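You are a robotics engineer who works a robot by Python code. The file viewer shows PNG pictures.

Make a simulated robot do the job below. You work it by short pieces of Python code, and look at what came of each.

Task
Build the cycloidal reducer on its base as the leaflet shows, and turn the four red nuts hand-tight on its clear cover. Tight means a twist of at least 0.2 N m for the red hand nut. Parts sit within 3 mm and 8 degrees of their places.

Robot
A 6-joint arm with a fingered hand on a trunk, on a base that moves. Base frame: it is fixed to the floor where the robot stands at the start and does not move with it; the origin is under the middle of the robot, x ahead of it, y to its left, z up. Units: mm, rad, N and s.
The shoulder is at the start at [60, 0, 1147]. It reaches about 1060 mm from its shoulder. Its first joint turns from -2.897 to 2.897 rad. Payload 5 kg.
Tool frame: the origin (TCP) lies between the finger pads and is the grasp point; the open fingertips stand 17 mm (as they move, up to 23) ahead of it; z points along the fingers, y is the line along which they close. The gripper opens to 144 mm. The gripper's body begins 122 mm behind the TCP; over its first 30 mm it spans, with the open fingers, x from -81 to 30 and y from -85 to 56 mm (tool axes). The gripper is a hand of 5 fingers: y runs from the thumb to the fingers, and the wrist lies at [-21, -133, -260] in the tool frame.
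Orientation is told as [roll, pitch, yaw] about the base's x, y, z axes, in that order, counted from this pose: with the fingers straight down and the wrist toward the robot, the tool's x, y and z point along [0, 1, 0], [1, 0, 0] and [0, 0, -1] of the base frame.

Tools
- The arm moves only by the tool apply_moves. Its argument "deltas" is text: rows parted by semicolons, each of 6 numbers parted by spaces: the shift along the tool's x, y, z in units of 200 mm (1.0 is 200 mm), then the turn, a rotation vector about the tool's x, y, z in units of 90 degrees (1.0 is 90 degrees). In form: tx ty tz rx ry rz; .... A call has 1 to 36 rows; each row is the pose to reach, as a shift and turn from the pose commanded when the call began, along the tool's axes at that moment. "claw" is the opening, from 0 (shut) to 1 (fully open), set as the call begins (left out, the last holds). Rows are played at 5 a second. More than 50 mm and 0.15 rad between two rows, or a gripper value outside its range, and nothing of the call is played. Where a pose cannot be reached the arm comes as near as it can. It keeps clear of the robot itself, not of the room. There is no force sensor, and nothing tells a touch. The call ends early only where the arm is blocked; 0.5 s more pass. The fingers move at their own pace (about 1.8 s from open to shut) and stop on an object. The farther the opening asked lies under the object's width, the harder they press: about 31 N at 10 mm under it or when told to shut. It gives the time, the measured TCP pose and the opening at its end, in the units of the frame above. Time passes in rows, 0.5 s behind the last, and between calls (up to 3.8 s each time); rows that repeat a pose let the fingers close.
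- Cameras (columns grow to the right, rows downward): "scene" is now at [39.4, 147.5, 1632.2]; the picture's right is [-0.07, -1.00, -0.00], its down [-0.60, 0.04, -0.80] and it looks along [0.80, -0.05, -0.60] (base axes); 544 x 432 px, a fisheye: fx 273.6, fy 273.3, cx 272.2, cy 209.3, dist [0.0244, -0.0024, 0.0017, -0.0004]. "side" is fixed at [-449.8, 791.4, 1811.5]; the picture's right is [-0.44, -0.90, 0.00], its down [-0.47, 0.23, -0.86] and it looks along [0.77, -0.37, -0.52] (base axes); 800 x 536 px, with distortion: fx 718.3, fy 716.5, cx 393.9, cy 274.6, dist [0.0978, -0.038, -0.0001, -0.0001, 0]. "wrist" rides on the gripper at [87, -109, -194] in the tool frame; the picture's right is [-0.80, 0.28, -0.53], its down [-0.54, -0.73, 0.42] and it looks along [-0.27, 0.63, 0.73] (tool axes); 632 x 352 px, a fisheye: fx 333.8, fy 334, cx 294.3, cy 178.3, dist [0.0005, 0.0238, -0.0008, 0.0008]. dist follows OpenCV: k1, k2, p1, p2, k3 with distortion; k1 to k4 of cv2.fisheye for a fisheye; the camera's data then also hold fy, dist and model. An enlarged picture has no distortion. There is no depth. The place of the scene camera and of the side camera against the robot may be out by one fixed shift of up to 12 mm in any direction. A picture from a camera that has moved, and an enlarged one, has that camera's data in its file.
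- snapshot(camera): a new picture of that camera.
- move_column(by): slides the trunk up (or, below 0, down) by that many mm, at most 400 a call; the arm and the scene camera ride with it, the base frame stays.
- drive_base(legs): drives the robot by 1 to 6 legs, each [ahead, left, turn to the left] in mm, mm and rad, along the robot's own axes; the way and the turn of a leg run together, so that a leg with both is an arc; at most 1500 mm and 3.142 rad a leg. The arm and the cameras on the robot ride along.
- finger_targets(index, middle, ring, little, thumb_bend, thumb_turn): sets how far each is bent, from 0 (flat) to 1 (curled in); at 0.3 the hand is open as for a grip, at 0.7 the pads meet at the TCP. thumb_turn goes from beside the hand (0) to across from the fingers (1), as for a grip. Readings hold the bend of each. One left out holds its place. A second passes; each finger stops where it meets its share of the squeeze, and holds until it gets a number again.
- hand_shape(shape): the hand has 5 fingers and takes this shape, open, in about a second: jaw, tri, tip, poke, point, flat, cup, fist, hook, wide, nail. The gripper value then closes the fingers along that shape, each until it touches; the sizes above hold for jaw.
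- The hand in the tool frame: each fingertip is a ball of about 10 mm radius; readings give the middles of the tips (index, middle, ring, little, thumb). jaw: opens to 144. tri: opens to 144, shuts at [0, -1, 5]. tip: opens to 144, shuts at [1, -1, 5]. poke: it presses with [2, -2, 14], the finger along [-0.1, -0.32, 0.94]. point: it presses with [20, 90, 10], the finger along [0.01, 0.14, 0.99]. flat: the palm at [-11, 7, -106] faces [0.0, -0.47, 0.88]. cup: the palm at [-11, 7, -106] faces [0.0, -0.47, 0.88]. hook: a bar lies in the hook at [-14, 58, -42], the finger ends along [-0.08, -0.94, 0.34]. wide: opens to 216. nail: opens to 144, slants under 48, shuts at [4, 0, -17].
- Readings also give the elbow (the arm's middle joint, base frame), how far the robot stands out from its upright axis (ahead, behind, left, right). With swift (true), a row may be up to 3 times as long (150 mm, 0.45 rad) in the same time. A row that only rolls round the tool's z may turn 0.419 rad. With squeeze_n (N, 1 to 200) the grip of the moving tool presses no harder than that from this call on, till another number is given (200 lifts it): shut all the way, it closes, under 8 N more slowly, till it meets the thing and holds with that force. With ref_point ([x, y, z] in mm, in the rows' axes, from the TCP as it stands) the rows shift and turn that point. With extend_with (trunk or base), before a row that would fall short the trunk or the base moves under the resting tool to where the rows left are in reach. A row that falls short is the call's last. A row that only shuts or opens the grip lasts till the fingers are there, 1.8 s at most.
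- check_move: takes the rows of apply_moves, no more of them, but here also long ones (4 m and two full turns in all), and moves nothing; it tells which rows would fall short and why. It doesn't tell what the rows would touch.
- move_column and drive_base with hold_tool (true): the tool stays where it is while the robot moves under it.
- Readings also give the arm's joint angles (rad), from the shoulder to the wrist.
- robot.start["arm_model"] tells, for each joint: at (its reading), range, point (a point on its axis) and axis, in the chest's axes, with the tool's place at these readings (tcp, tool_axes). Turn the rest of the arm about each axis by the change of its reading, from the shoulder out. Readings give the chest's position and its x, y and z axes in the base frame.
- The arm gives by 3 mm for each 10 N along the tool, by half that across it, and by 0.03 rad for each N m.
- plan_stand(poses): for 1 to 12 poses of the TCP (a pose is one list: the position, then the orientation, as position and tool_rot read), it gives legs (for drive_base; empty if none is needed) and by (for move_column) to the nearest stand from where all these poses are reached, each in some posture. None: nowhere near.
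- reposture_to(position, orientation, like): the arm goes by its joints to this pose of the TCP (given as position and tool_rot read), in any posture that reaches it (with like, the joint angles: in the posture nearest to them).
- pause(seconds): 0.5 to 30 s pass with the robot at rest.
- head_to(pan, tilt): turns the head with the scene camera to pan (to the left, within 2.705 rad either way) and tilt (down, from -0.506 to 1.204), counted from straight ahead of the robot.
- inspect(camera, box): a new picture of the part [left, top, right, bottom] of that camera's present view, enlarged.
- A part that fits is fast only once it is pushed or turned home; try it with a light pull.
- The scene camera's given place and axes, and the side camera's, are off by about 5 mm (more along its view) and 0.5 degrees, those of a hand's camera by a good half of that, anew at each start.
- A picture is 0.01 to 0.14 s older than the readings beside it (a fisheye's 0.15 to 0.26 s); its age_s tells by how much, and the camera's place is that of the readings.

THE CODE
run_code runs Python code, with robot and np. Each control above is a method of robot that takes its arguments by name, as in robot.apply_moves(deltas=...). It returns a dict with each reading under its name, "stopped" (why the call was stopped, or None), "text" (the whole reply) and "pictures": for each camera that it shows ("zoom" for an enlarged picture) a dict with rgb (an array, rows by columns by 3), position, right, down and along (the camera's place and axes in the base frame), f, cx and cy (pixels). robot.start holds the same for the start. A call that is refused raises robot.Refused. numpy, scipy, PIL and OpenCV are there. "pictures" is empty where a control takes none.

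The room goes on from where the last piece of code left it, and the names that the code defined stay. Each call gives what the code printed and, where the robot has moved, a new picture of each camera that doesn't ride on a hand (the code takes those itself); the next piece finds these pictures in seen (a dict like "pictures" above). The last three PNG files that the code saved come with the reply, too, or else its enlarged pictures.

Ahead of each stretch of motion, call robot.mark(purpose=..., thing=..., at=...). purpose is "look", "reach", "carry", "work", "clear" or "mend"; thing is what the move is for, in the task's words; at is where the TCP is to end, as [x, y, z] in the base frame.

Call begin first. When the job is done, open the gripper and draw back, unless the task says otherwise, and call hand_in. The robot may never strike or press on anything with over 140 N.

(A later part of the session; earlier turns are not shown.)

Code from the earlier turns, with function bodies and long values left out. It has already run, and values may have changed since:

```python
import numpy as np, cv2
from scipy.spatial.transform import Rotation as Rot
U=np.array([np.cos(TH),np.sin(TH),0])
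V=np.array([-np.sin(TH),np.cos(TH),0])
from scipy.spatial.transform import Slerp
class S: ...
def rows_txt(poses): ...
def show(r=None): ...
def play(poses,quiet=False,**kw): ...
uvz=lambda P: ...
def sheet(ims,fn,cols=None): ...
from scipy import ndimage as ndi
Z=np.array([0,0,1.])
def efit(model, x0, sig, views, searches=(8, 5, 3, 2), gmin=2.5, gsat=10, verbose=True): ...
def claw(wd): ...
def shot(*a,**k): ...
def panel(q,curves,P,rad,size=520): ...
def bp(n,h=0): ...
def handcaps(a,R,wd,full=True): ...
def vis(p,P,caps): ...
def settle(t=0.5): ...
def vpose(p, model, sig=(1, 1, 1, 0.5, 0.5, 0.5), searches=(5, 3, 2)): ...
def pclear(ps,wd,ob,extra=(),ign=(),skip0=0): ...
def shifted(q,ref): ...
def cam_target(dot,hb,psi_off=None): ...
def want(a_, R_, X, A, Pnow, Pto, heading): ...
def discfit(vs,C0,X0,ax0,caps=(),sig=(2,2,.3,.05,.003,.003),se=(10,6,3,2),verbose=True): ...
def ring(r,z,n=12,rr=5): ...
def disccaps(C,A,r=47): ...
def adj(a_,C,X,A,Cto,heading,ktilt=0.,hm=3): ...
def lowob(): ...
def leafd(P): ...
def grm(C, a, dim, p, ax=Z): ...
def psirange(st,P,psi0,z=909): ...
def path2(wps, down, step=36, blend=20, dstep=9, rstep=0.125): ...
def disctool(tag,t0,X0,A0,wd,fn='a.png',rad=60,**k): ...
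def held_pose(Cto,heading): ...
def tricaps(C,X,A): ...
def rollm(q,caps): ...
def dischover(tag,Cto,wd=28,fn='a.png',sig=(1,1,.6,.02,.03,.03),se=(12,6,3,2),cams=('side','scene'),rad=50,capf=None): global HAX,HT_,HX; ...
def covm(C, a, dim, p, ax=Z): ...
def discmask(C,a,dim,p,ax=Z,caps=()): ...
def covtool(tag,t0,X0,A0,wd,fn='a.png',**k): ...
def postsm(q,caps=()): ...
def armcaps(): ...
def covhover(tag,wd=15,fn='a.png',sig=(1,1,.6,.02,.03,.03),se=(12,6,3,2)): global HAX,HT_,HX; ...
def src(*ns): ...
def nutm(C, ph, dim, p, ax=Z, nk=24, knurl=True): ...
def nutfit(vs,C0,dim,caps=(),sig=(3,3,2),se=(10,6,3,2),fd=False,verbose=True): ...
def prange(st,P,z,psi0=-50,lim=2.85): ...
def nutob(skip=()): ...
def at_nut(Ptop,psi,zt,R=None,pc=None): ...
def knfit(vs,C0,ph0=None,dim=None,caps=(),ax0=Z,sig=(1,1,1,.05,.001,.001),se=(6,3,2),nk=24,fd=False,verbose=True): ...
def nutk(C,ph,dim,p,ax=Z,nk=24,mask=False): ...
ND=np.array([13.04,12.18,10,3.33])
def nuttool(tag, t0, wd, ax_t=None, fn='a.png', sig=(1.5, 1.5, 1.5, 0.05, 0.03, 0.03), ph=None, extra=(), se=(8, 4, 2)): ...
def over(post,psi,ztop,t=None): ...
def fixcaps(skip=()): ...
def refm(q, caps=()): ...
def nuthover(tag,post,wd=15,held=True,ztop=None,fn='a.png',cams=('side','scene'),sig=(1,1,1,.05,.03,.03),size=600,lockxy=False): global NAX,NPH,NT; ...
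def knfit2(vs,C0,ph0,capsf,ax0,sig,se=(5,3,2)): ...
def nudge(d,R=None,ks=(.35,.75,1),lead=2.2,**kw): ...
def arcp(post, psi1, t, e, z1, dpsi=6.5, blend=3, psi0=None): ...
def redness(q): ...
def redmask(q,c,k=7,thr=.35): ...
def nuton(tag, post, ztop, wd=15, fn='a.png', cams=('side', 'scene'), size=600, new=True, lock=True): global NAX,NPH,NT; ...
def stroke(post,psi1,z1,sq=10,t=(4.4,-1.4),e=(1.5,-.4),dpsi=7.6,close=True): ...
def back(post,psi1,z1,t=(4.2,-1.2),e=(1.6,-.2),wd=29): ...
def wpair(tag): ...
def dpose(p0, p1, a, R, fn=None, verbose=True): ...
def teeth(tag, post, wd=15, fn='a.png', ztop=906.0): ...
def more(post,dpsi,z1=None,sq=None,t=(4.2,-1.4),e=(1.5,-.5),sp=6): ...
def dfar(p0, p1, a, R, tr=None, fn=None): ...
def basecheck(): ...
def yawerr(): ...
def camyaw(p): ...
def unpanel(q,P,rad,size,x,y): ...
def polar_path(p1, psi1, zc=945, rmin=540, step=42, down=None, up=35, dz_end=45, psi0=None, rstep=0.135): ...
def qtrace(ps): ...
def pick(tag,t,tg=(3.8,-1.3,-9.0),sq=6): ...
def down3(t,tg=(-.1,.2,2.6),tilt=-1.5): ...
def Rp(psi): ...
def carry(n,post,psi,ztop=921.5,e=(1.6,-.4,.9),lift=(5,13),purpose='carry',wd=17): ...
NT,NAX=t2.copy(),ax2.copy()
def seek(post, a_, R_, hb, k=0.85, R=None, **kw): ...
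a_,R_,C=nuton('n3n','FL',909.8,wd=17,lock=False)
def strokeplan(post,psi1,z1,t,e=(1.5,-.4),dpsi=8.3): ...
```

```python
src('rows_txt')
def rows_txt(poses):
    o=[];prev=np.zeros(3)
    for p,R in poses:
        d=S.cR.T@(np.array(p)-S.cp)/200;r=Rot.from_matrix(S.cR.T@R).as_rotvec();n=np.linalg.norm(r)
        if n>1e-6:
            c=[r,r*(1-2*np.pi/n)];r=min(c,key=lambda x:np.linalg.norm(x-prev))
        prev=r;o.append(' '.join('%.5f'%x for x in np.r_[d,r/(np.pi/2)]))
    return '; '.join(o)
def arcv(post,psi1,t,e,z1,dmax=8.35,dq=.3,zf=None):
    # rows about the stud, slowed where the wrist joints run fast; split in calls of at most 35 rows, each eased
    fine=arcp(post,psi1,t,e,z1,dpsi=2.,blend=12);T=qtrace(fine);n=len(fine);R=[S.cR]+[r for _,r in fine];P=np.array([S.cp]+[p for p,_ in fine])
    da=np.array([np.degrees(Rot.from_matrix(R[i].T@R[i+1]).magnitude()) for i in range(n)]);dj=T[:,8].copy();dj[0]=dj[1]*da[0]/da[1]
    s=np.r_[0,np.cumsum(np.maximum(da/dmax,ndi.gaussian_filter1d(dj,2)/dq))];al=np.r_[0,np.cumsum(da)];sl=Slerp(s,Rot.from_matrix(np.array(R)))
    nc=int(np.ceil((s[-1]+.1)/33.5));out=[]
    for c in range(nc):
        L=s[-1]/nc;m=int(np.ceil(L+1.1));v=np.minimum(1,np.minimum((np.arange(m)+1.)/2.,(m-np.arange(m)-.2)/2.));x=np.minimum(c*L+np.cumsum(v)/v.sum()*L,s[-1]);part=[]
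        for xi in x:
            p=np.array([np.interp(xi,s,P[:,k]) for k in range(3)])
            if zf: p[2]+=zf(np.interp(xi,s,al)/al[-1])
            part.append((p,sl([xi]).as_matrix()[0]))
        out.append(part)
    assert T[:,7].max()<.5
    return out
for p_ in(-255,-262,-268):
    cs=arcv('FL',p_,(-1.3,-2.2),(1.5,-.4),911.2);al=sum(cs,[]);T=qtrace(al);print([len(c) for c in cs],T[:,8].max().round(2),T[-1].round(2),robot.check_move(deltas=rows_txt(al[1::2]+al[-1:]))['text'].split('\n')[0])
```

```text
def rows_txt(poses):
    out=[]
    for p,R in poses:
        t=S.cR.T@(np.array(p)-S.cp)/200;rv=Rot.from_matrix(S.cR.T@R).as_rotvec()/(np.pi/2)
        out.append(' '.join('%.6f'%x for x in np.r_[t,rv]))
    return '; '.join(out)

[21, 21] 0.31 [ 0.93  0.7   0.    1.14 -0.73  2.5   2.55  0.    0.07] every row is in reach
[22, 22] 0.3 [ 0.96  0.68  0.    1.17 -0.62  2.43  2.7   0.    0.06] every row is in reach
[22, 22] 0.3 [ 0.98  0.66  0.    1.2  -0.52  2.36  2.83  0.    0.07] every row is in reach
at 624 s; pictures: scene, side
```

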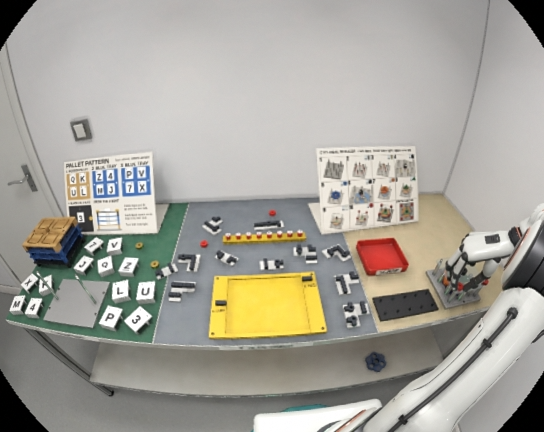

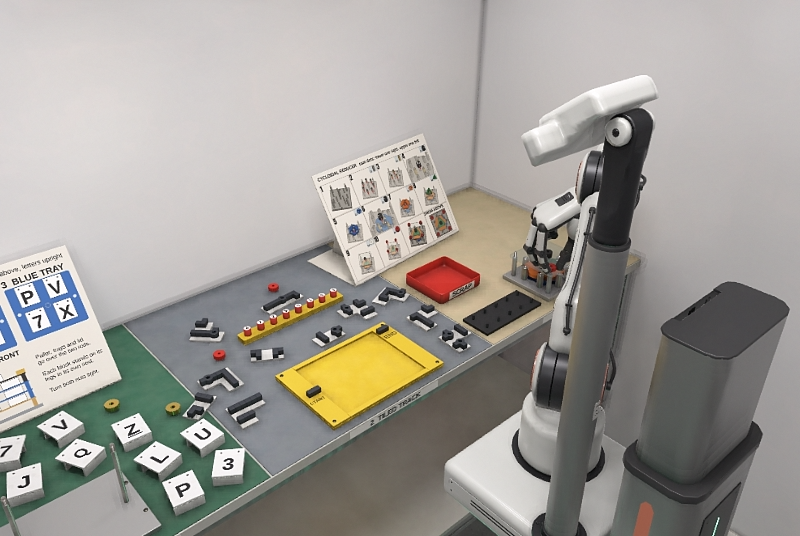

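```python
def turn(post,psi1,z1,t,e=(1.5,-.4),first=None,zf=None,**kw):
    cs=arcv(post,psi1,t,e,z1,zf=zf)
    robot.mark(purpose='work',thing='red nut',at=[float(x) for x in cs[-1][-1][0]])
    for k,c in enumerate(cs):
        if k==0 and first: c=[(S.cp,S.cR)]+c
        r=play(c,quiet=True,**(kw if k==0 else {}))
        if r['stopped']: raise RuntimeError('stopped')
    S.psi=psi1;settle();show()
turn('FL',-268,911.1,(-1.3,-2.2),squeeze_n=8)
a_,R_,C=nuton('n3o','FL',908.95,wd=17);basecheck();print('yaw',yawerr())
```

```text
t 634.5 uvz [ 673.14 -403.7   910.9 ] psi 92.07 rp [ 0.   -1.38] err [ 0.43 -0.56 -0.2 ] w 14.1 stop None q [0.977, 0.66, 0.0, 1.192, -0.532, 2.367, 2.82] chest [262.8, 66.1, 990.8]
true [ 674.18 -403.9   912.66] true-cmd [ 1.31 -0.84  1.56 -0.17 -0.48  0.24] read-cmd [ 0.27 -0.65 -0.2 ] camread-cmd [ 1.81 -1.7   1.69]
wzn3o med 0.53 inl 73/420; sizn3o med 1.19 inl 5/420; sczn3o med 1.47 inl 0/420
top z 909.59 top-stud [-0.03  0.01] in tool [-1.47 -1.83  3.03] tooth 6.80 tooth-psi 4.79 psi true 92.01 tips [12.9, 11.1, 4.5] [0.3, -23.4, 4.3]
base moved [-0.3  -0.24] deg 0.04
yaw 1.2237209326946636
at 635 s; pictures: scene, side, a.png
```

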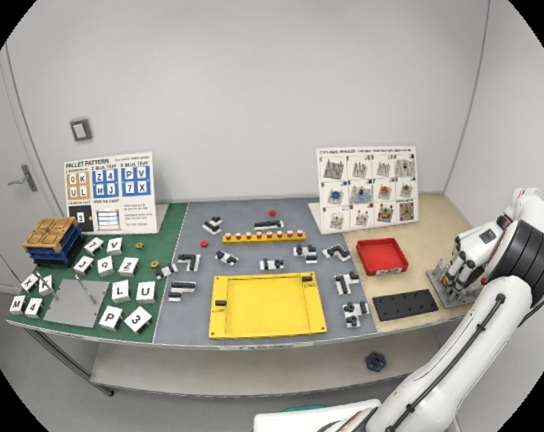

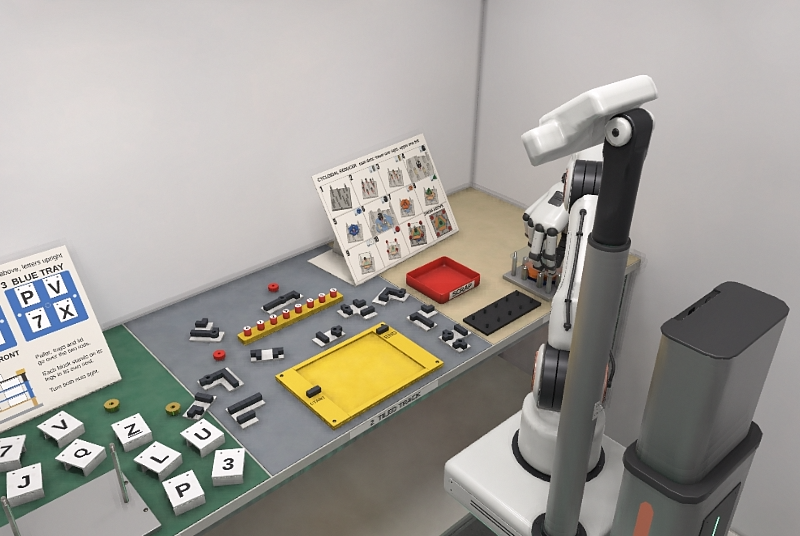

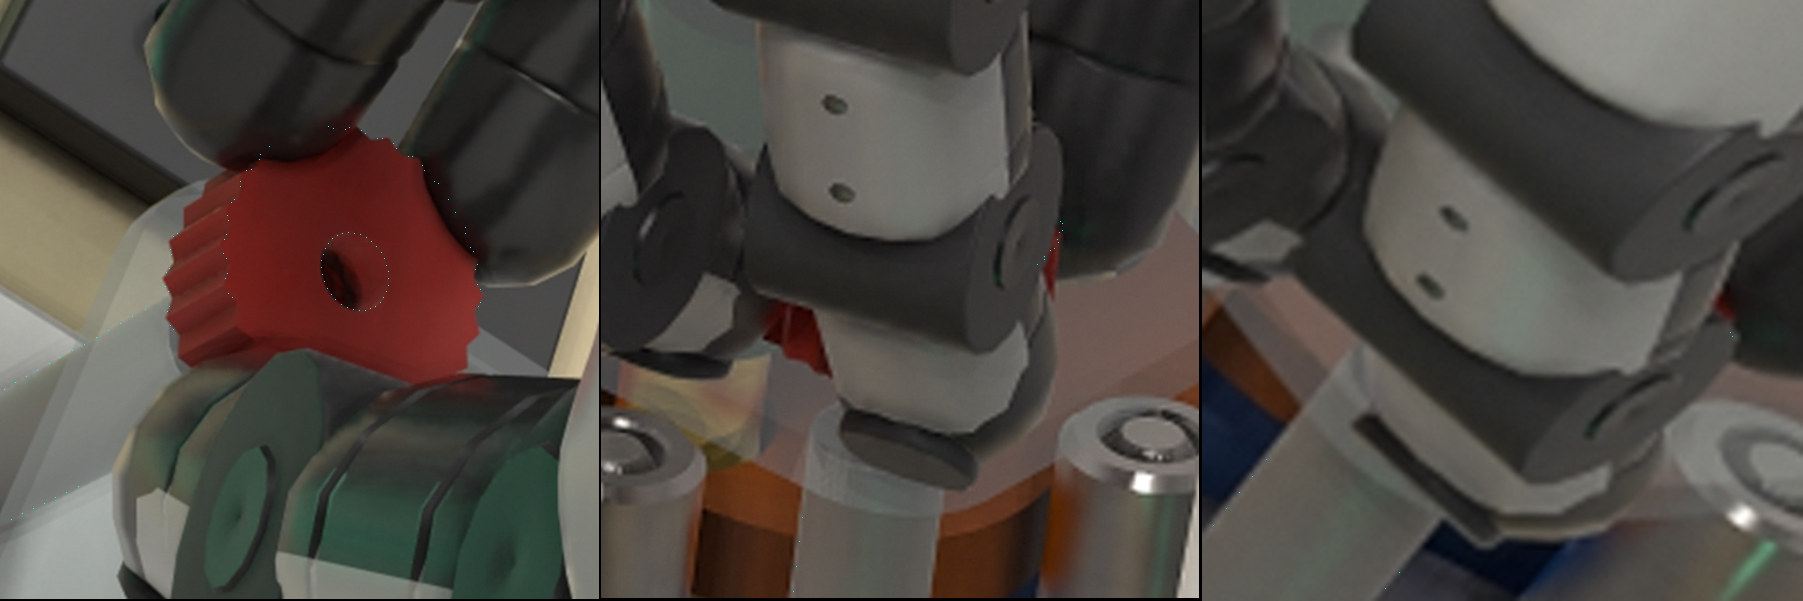

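```python
bump=lambda s:2.0*np.sin(np.pi*min(1,s))**.5 if 0<s<1 else 0.
def swing(post,psi1,z1,t=(-.8,-1.0),e=(1.5,-.4),wd=34): turn(post,psi1,z1,t,e,first=True,zf=bump,claw=claw(wd),squeeze_n=200)
swing('FL',58,911.2)
a_,R_,C=nuton('n3p','FL',908.95,wd=34)
```

```text
t 647.3 uvz [ 673.85 -404.11  911.3 ] psi 57.86 rp [-0.06 -1.49] err [-0.19 -0.23  0.1 ] w 35.2 stop None q [1.082, 0.506, 0.0, 1.433, -0.044, 1.913, -2.81] chest [262.5, 66.2, 990.8]
true [ 674.93 -404.28  911.43] true-cmd [ 0.83 -0.34  0.23  0.08 -0.69 -2.62] read-cmd [-0.24 -0.17  0.1 ] camread-cmd [ 0.56 -2.08  0.59]
wzn3p med 0.57 inl 104/420; sizn3p med 0.68 inl 122/420; sczn3p med 0.68 inl 131/420
top z 908.91 top-stud [0.01 0.  ] in tool [-1.4  -0.75  2.5 ] tooth 6.58 tooth-psi 8.73 psi true 57.85 tips [12.8, 27.1, 5.8] [-0.2, -29.8, 4.1]
at 647 s; pictures: scene, side, a.png
```

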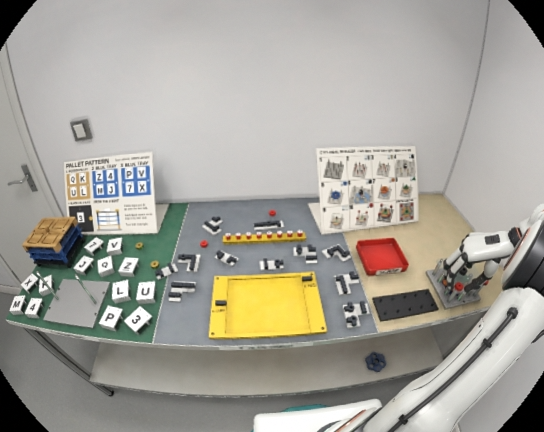

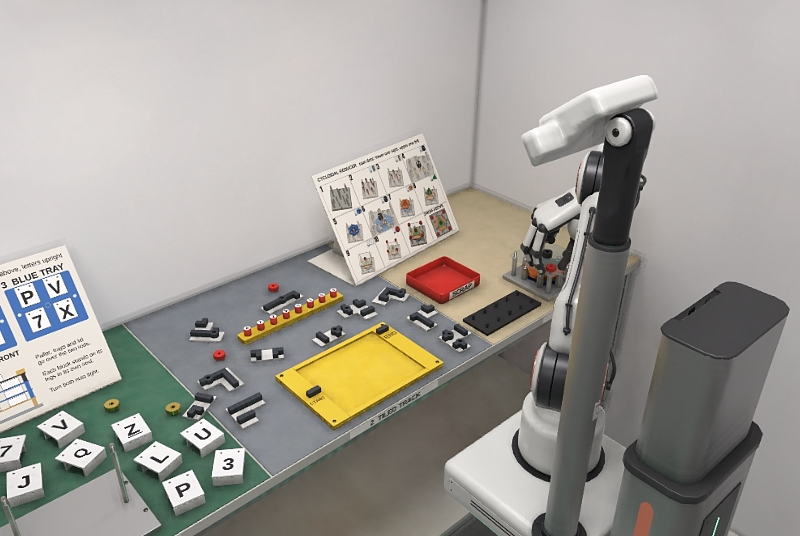

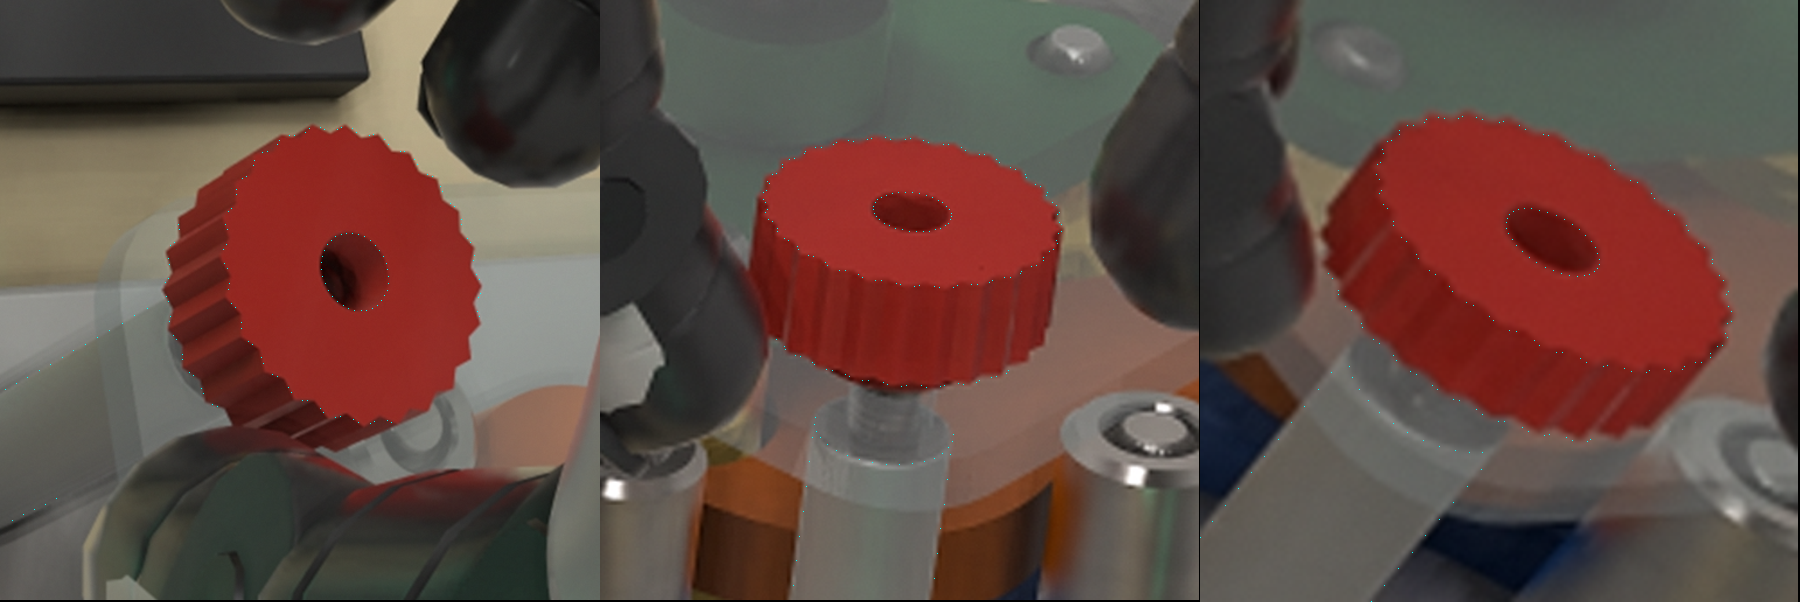

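```python
def run(post,psi1,z1,sq=8,t=(-1.1,-1.7),e=(1.4,-.4)): turn(post,psi1,z1,t,e,first=True,claw=0,squeeze_n=sq)
run('FL',-268,911.0);print(S.r['fingertips'],yawerr());swing('FL',58,911.5)
a_,R_,C=nuton('n3q','FL',908.0,wd=34,fn='b.png')
if abs(C[2]-908.0)<.25:
    run('FL',-268,911.0);print(S.r['fingertips'],yawerr());swing('FL',58,911.4)
    a_,R_,C=nuton('n3r','FL',907.1,wd=34,fn='a.png');basecheck()
```

```text
t 658.0 uvz [ 674.69 -403.71  911.7 ] psi 92.24 rp [ 0.29 -1.6 ] err [1.49 0.24 0.7 ] w 13.6 stop None q [0.976, 0.665, 0.0, 1.185, -0.545, 2.377, 2.813] chest [262.5, 66.7, 991.0]
[[12.2, 13.0, 5.6], [-13.0, 15.9, 5.1], [-35.7, -5.6, -92.9], [-52.6, -8.0, -100.2], [-1.0, -21.6, 4.3]] 4.359144757597684
t 670.4 uvz [ 674.02 -404.26  911.1 ] psi 57.86 rp [-0.06 -1.55] err [ 0.01 -0.33 -0.4 ] w 32.4 stop None q [1.082, 0.504, 0.0, 1.438, -0.042, 1.911, -2.813] chest [262.3, 66.9, 990.0]
true [ 673.79 -403.31  912.57] true-cmd [-0.31  0.62  1.07  2.11 -1.85 -2.37] read-cmd [-0.08 -0.32 -0.4 ] camread-cmd [-1.32 -0.37  1.07]
wzn3q med 1.54 inl 31/420; sizn3q med 0.43 inl 138/420; sczn3q med 0.52 inl 147/420
top z 908.18 top-stud [0.04 0.13] in tool [-2.84 -0.89  4.38] tooth 11.33 tooth-psi 13.47 psi true 57.87 tips [13.4, 27.1, 5.9] [0.2, -28.8, 4.8]
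t 681.5 uvz [ 673.75 -404.49  911.4 ] psi 91.67 rp [ 0.06 -1.6 ] err [ 0.79 -0.76  0.4 ] w 14.1 stop None q [0.979, 0.663, 0.0, 1.19, -0.532, 2.37, 2.822] chest [262.6, 66.1, 990.0]
[[13.0, 11.6, 5.8], [-11.9, 16.3, 5.7], [-35.4, -6.0, -92.6], [-52.7, -8.1, -100.2], [-1.5, -22.7, 4.4]] -5.749189847292528
t 693.0 uvz [ 674.24 -405.35  911.  ] psi 57.75 rp [-0.06 -1.72] err [ 0.51 -1.33 -0.4 ] w 34.3 stop None q [1.084, 0.508, 0.0, 1.433, -0.044, 1.916, -2.813] chest [262.3, 66.7, 990.3]
true [ 674.96 -403.94  911.07] true-cmd [ 0.86 -0.01 -0.33  6.42 -0.1  -2.48] read-cmd [ 0.14 -1.42 -0.4 ] camread-cmd [ 0.47 -0.62 -0.86]
wzn3r med 0.49 inl 116/420; sizn3r med 0.53 inl 127/420; sczn3r med 0.55 inl 137/420
top z 907.16 top-stud [ 0.11 -0.07] in tool [-1.69 -1.11  3.87] tooth 11.49 tooth-psi 13.63 psi true 57.85 tips [13.1, 27.0, 6.1] [-0.3, -29.2, 3.7]
base moved [-0.32 -0.22] deg 0.02
at 693 s; pictures: scene, side, b.png, a.png
```

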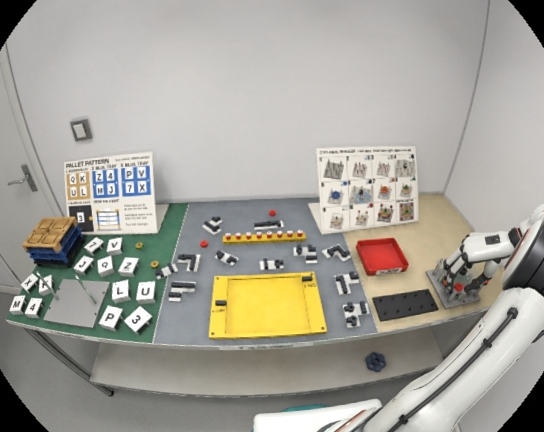

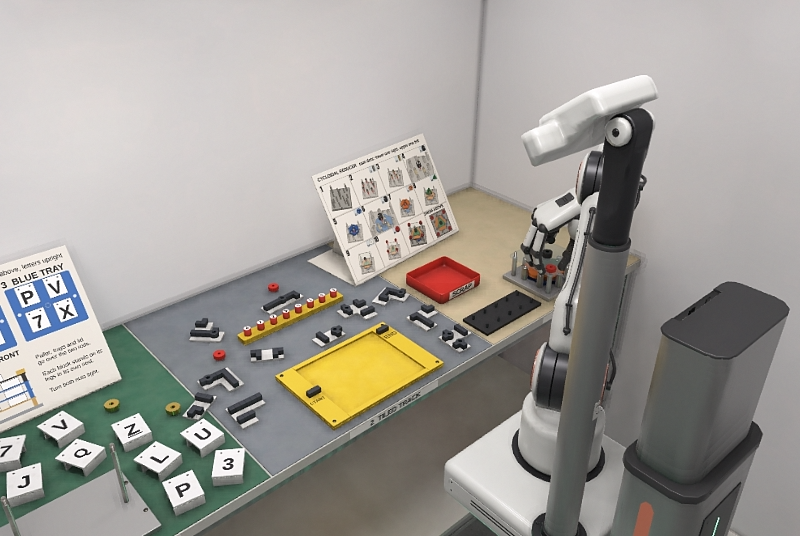

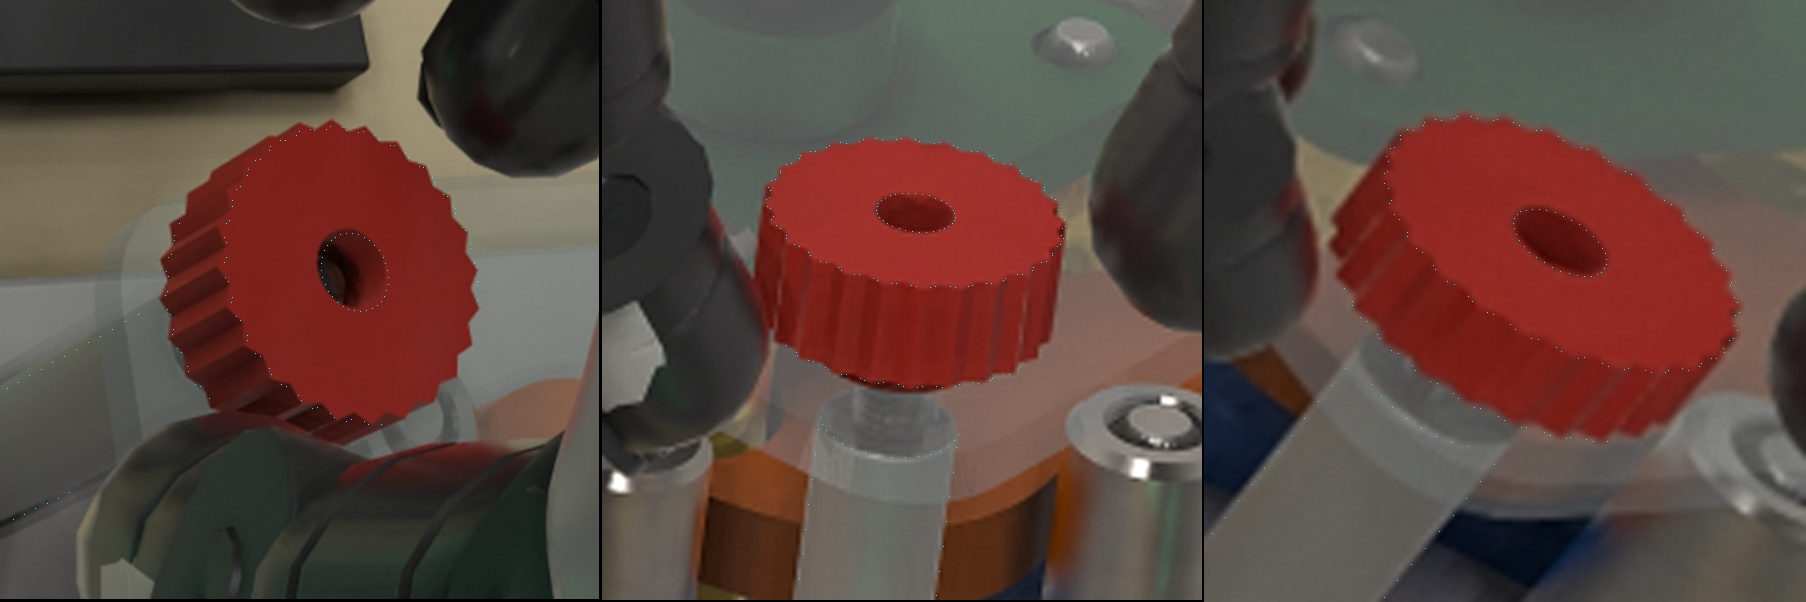

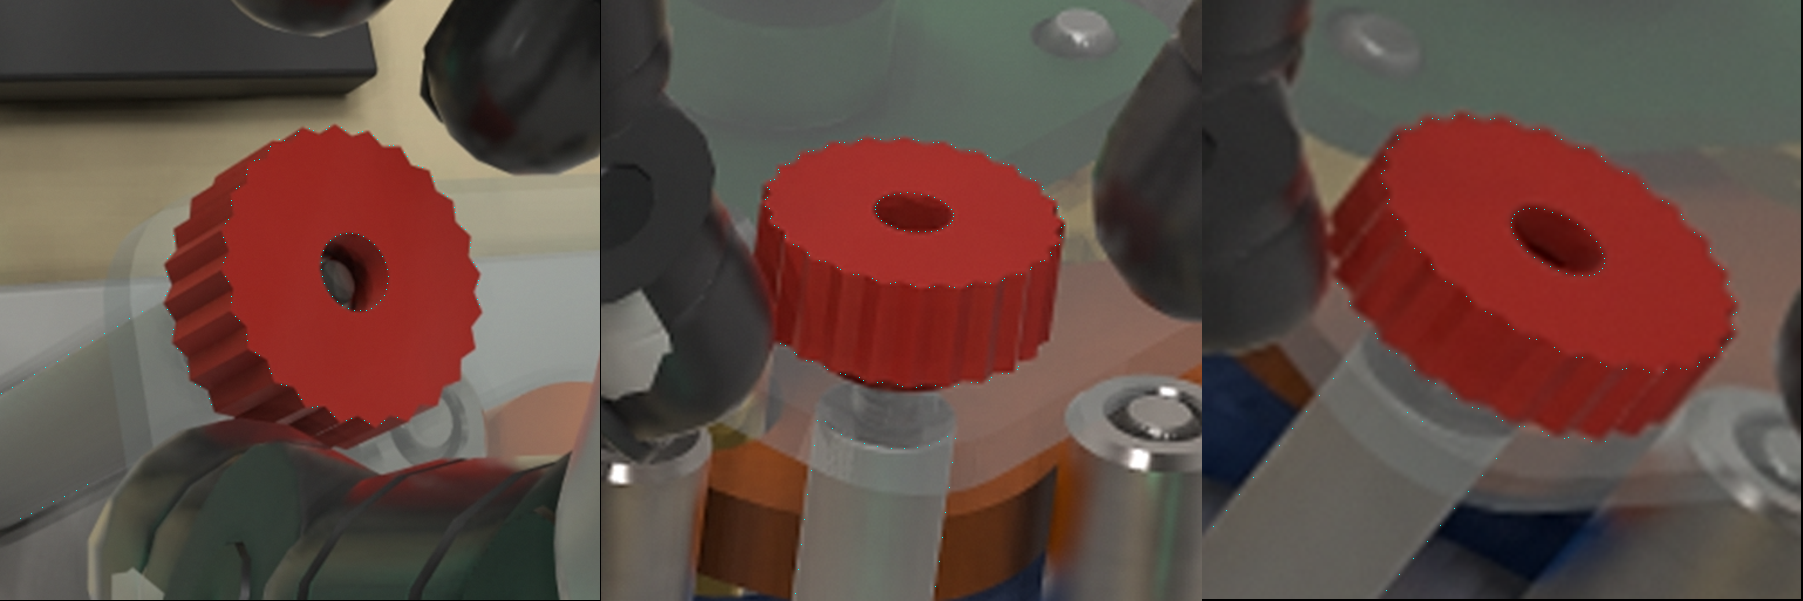

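```python
run('FL',-268,910.9);print(S.r['fingertips'],yawerr());swing('FL',58,911.3)
a_,R_,C=nuton('n3s','FL',906.25,wd=34,fn='a.png')
def height(post,ztop,cams=('side','scene'),tag='h',size=600):
    # height and tooth phase of a nut from the fixed cameras only
    C0=np.r_[bp(post)[:2],ztop];ex=handcaps(S.p,S.R,34);ac=[(a,b,r-12) for a,b,r in armcaps()];vs=[];ims=[]
    for c in cams:
        ref=vpose(shot(c[:2]+tag,c,bp('shaft',50),115 if c=='side' else 100),lambda q:refm(q,ex+ac));q=shifted(shot(c[:2]+'z'+tag,c,C0-Z*10,42 if c=='side' else 30),ref)
        mk=lambda c_:vis(q,c_,ex)*redmask(q,c_);M=[mk(c_) for c_ in nutm(C0,0,ND,q,Z,knurl=False)]
        if sum(m.sum() for m in M)<25: print(c,'hidden');ims.append(panel(q,[],C0-Z*9,26,size));continue
        x=efit(lambda x,q:list(zip(nutm(C0+Z*x[0]+q['right']*x[1],0,ND,q,Z,knurl=False),M)),np.zeros(2),[3,.5],[q],(10,6,4),gmin=1,gsat=5,verbose=False);C1=C0+Z*x[0]+q['right']*x[1]
        _,ph,_,_,_=knfit([q],C1,None,ND,ex,Z,sig=(.1,.1,.1,.05,.001,.001),se=(4,2),verbose=False)
        M=[mk(c_)*m for c_,m in zip(nutk(C1,ph,ND,q),nutk(C1,ph,ND,q,Z,24,True))];g=lambda x,q:list(zip(nutk(C1+Z*x[0]+q['right']*x[1],ph+x[2],ND,q),M))
        x=efit(g,np.zeros(3),[1,.5,.05],[q],(3,2),gmin=1,gsat=5,verbose=False);print(post,c,'top z %.2f'%(C1[2]+x[0]),'side off %.2f'%((C1-C0)@q['right']+x[1]),'tooth %.1f'%(np.degrees(ph+x[2])%15))
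        ims.append(panel(q,g(x,q),C0-Z*9,26,size))
    return ims
sheet(height('FR',905.4)+height('FL',906.25),'b.png',2)
```

```text
t 703.9 uvz [ 673.43 -404.51  911.  ] psi 92.18 rp [ 0.11 -1.6 ] err [ 0.49 -0.86  0.1 ] w 15.3 stop None q [0.977, 0.667, 0.0, 1.183, -0.541, 2.377, 2.813] chest [263.0, 66.3, 990.2]
[[13.3, 13.0, 5.9], [-13.7, 15.5, 5.0], [-35.3, -6.2, -93.6], [-53.3, -7.5, -100.0], [-1.3, -22.2, 3.8]] 3.27789277329545
t 715.5 uvz [ 673.92 -404.23  911.1 ] psi 57.92 rp [-0.23 -1.66] err [-0.09 -0.33 -0.2 ] w 33.3 stop None q [1.082, 0.506, 0.0, 1.436, -0.04, 1.909, -2.813] chest [261.9, 68.4, 989.5]
true [ 674.75 -403.78  911.31] true-cmd [ 0.65  0.15  0.01  3.61 -3.27 -1.62] read-cmd [-0.17 -0.29 -0.2 ] camread-cmd [-0.06  0.1   0.2 ]
wzn3s med 0.60 inl 104/420; sizn3s med 0.55 inl 128/420; sczn3s med 0.66 inl 136/420
top z 906.42 top-stud [-0.01  0.11] in tool [-1.73 -1.08  4.86] tooth 14.20 tooth-psi 1.29 psi true 57.91 tips [12.2, 27.6, 6.9] [0.4, -29.2, 4.3]
side hidden
scene hidden
FL side top z 906.40 side off -0.24 tooth 14.4
FL scene top z 906.78 side off -0.36 tooth 14.3
at 715 s; pictures: scene, side, a.png, b.png
```

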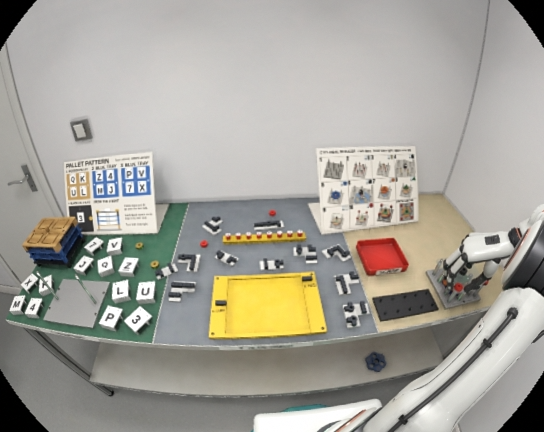

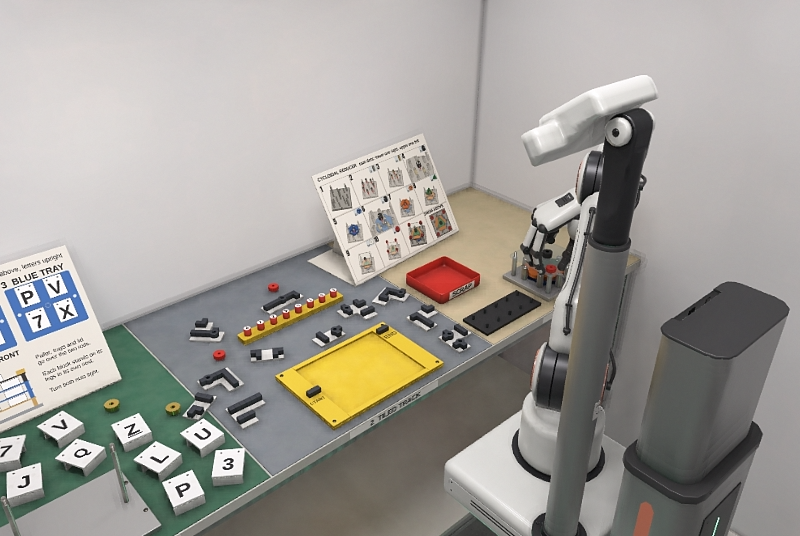

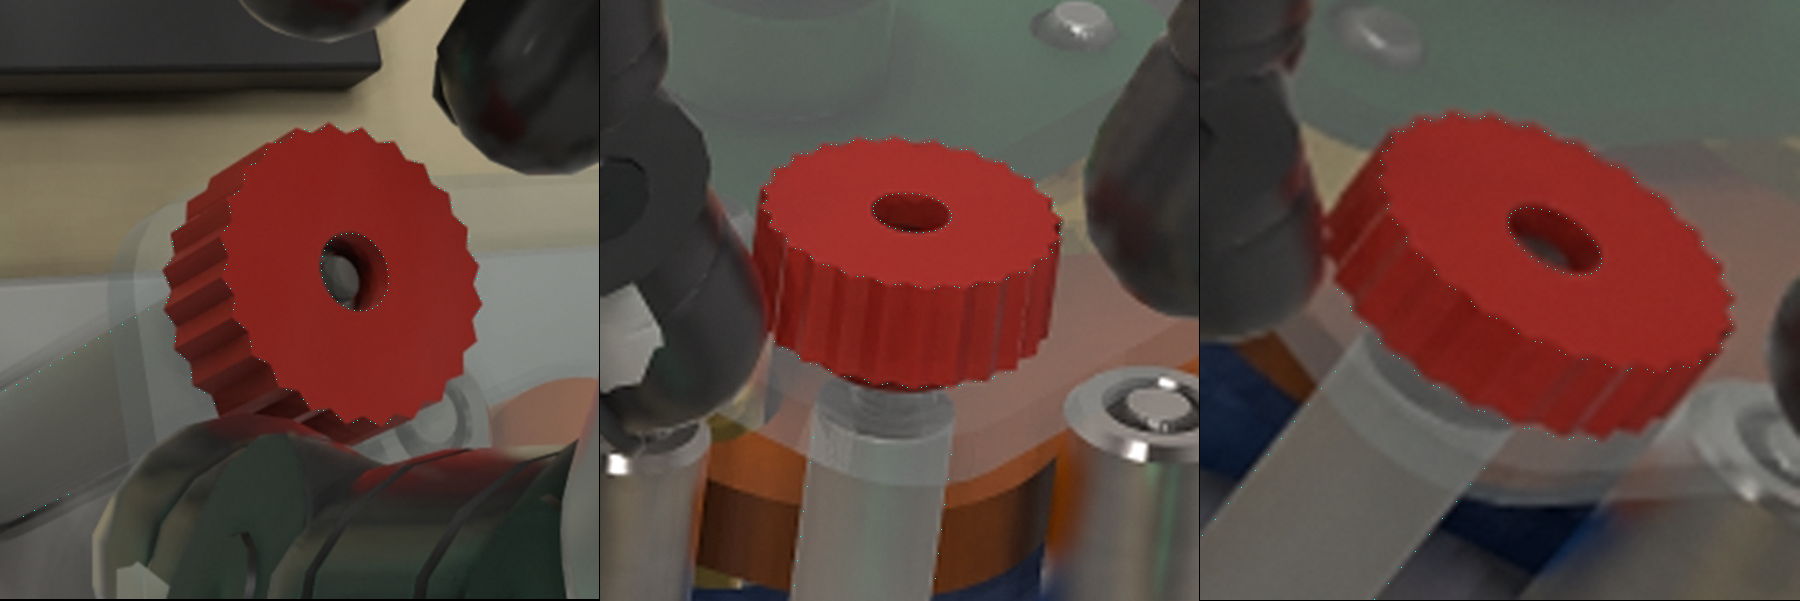

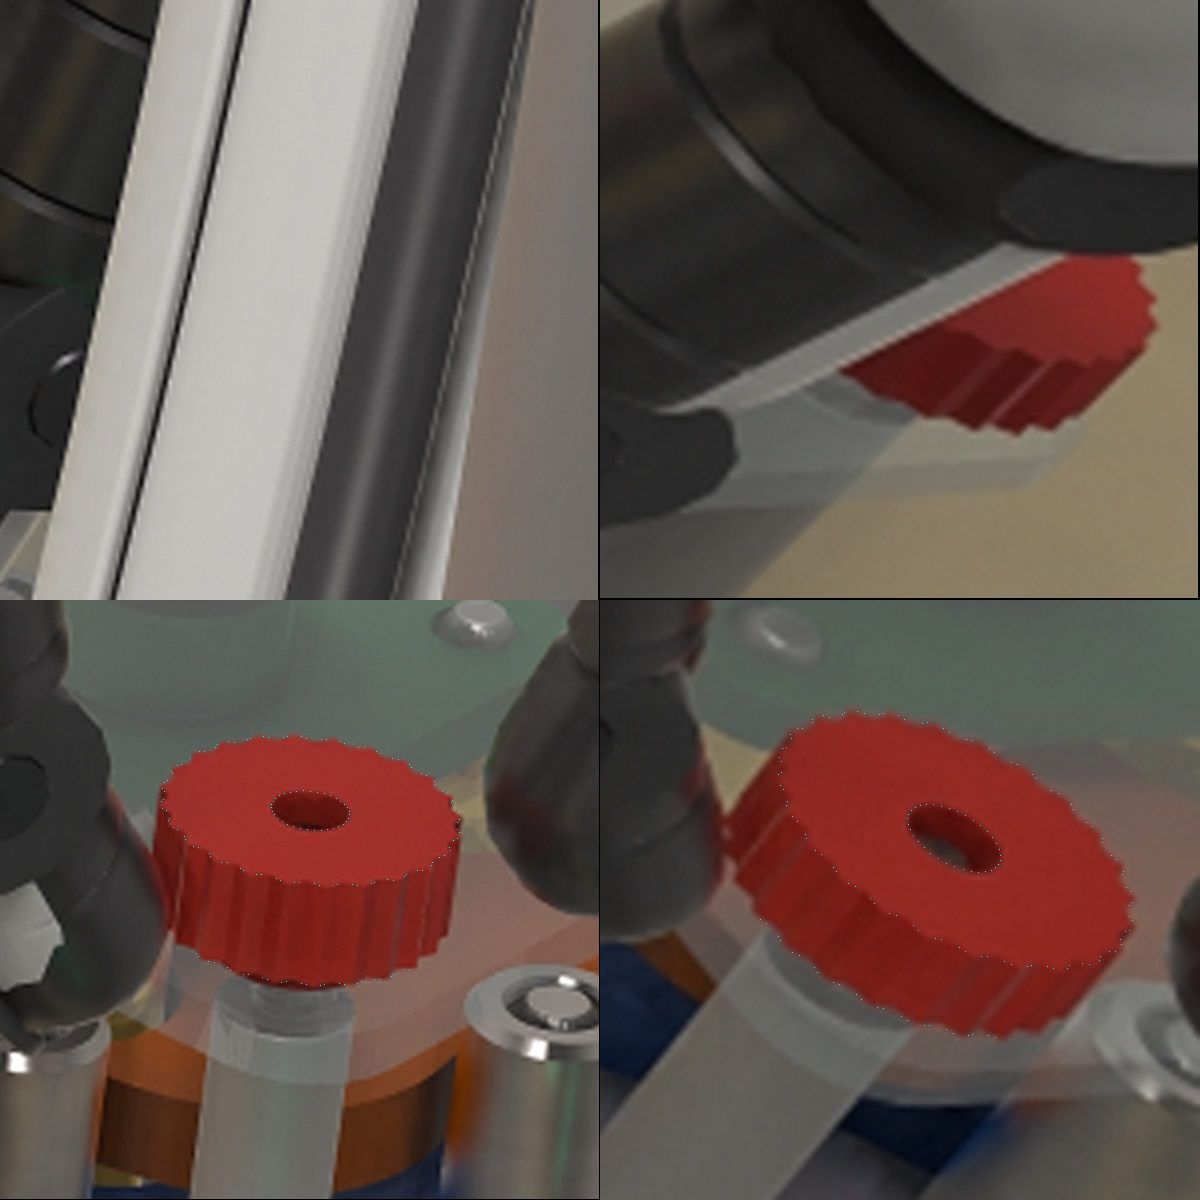

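```python
run('FL',-172,910.4,sq=14)
a_,R_,ph=teeth('n3t','FL',wd=15,ztop=905.6);print(yawerr(),S.r['fingertips'][1])
```

```text
t 723.4 uvz [ 673.38 -406.98  911.5 ] psi -171.61 rp [ 0.   -1.26] err [ 0.66 -0.29  1.1 ] w 15.0 stop None q [0.654, 0.497, 0.0, 1.449, -1.168, 2.082, 1.703] chest [262.2, 68.7, 989.5]
n3t psi -172.0 tooth 1.70 tooth-psi 8.36 in tool [-1.4 -0.9  5.6] true-cmd [ 2.2 -0.2  0.6] yaw err 5.9 w 15.0 [11.8, 13.4, 4.9] [0.2, -21.3, 3.8] 0.68 [0.64, 1.0]
6.892936646246299 [-11.8, 15.0, 4.5]
at 723 s; pictures: scene, side, a.png
```

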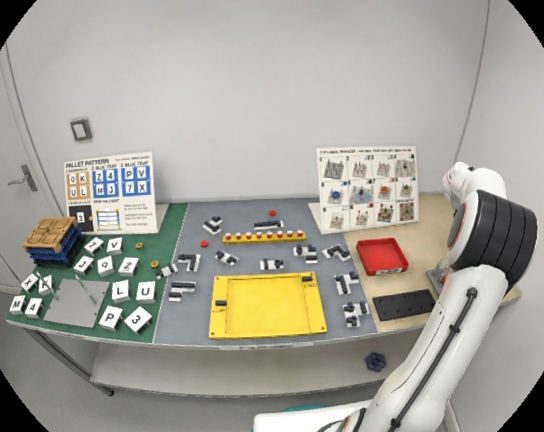

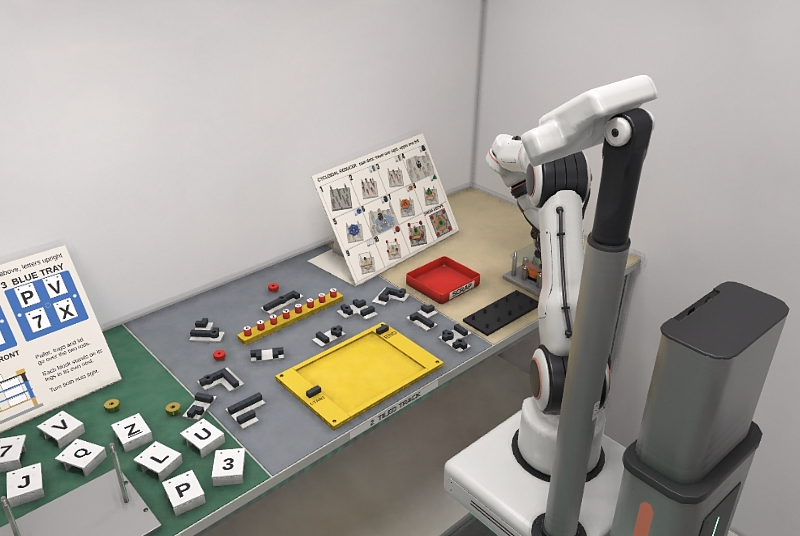

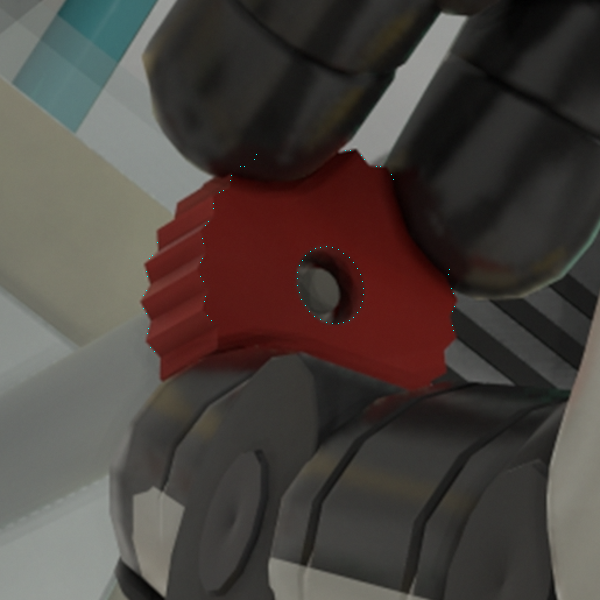

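```python
def step(post,tag,d,sq=None,dz=0,t=(-1.1,-1.4),e=(1.6,-.4),ztop=905.5):
    more(post,d,z1=S.cp[2]+dz,sq=sq,t=t,e=e,sp=5);a,R,ph=teeth(tag,post,wd=15,ztop=ztop,fn=None);print('   read yaw lag %.1f'%yawerr(),'z err %.1f'%(S.p[2]-S.cp[2]),S.r['fingertips'][1]);return a,R,ph
a_,R_,ph=step('FL','n3u',22.5,sq=26,dz=-.3);i0=teeth.im;i0.save('a.png')
```

```text
n3u psi -194.5 tooth 11.74 tooth-psi 11.03 in tool [-1.8 -0.7  6.2] true-cmd [ 2.2 -0.9  1.2] yaw err 3.7 w 13.1 [12.9, 11.7, 5.2] [-1.0, -19.7, 3.2] 0.69 [0.64, 1.0]
   read yaw lag 3.5 z err 0.3 [-12.4, 13.9, 3.7]
at 725 s; pictures: scene, side, a.png
```

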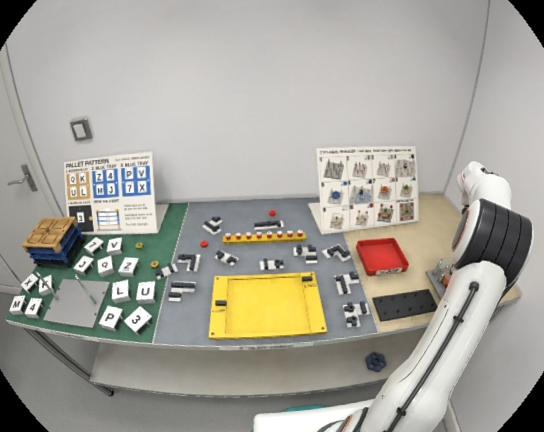

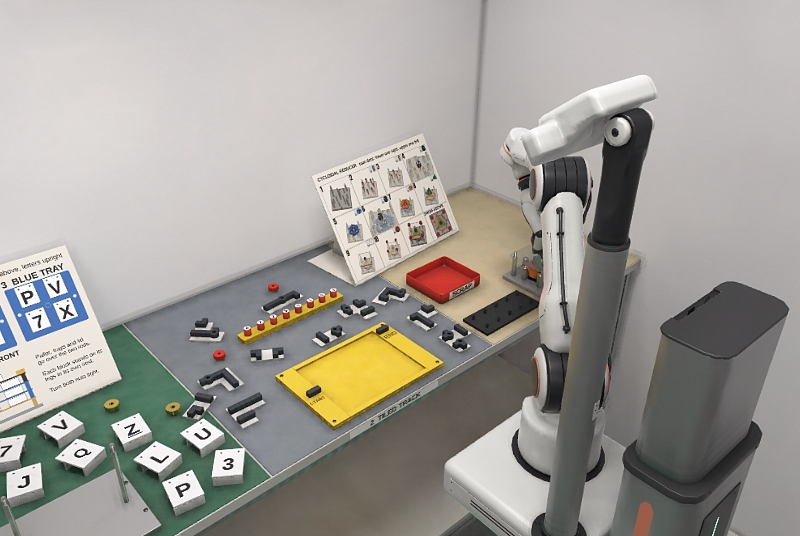

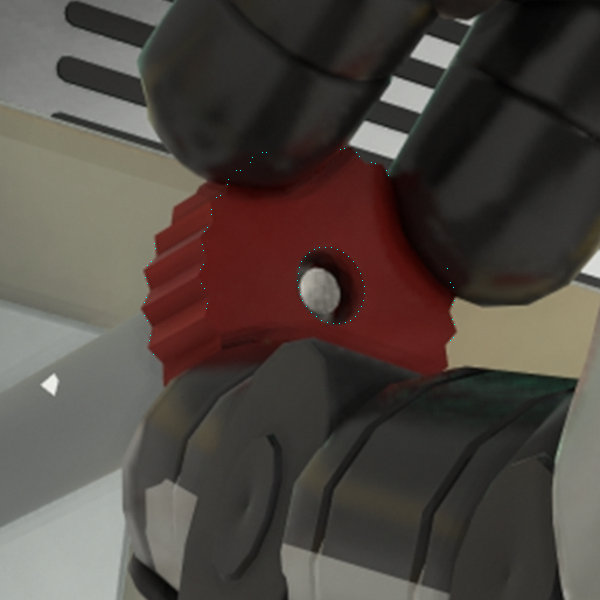

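```python
a_,R_,ph=step('FL','n3v',22.5,dz=-1.0);teeth.im.save('a.png')
```

```text
n3v psi -217.0 tooth 10.48 tooth-psi 1.92 in tool [-2.6 -0.5  6.4] true-cmd [ 1.4 -1.8  2.6] yaw err 9.7 w 12.4 [12.2, 12.0, 5.0] [-3.9, -20.0, 4.2] 0.7 [0.64, 1.0]
   read yaw lag 10.1 z err 2.6 [-13.2, 14.5, 4.6]
at 727 s; pictures: scene, side, a.png
```

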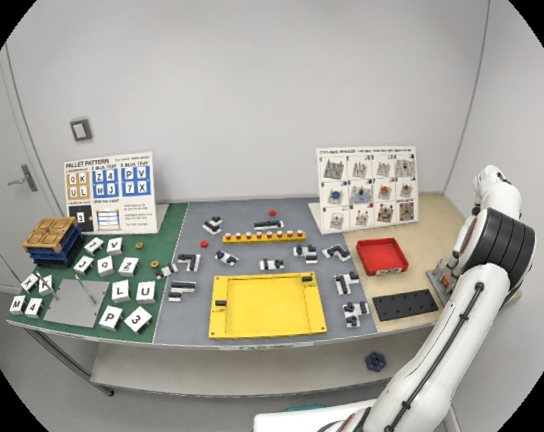

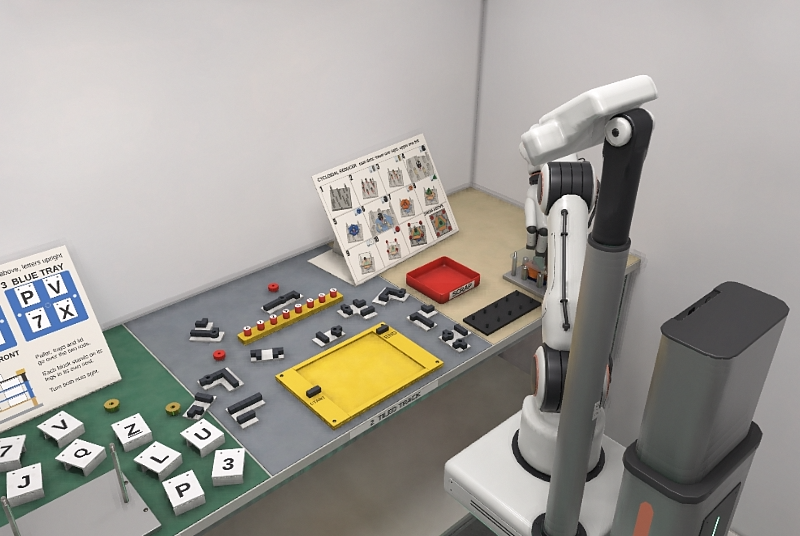

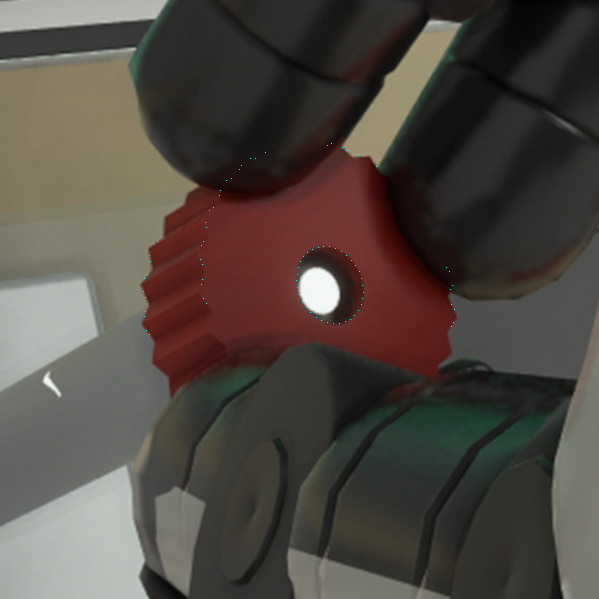

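```python
a_,R_,ph=step('FL','n3w',14,dz=-.3);teeth.im.save('a.png');basecheck()
```

```text
n3w psi -231.0 tooth 12.85 tooth-psi 3.44 in tool [-2.6 -0.4  6.6] true-cmd [ 1.  -2.   3.1] yaw err 7.1 w 12.0 [12.2, 12.0, 5.0] [-1.9, -20.0, 3.7] 0.7 [0.64, 1.0]
   read yaw lag 6.4 z err 3.1 [-13.2, 14.5, 4.6]
base moved [-0.28 -0.28] deg 0.00
at 729 s; pictures: scene, side, a.png
```

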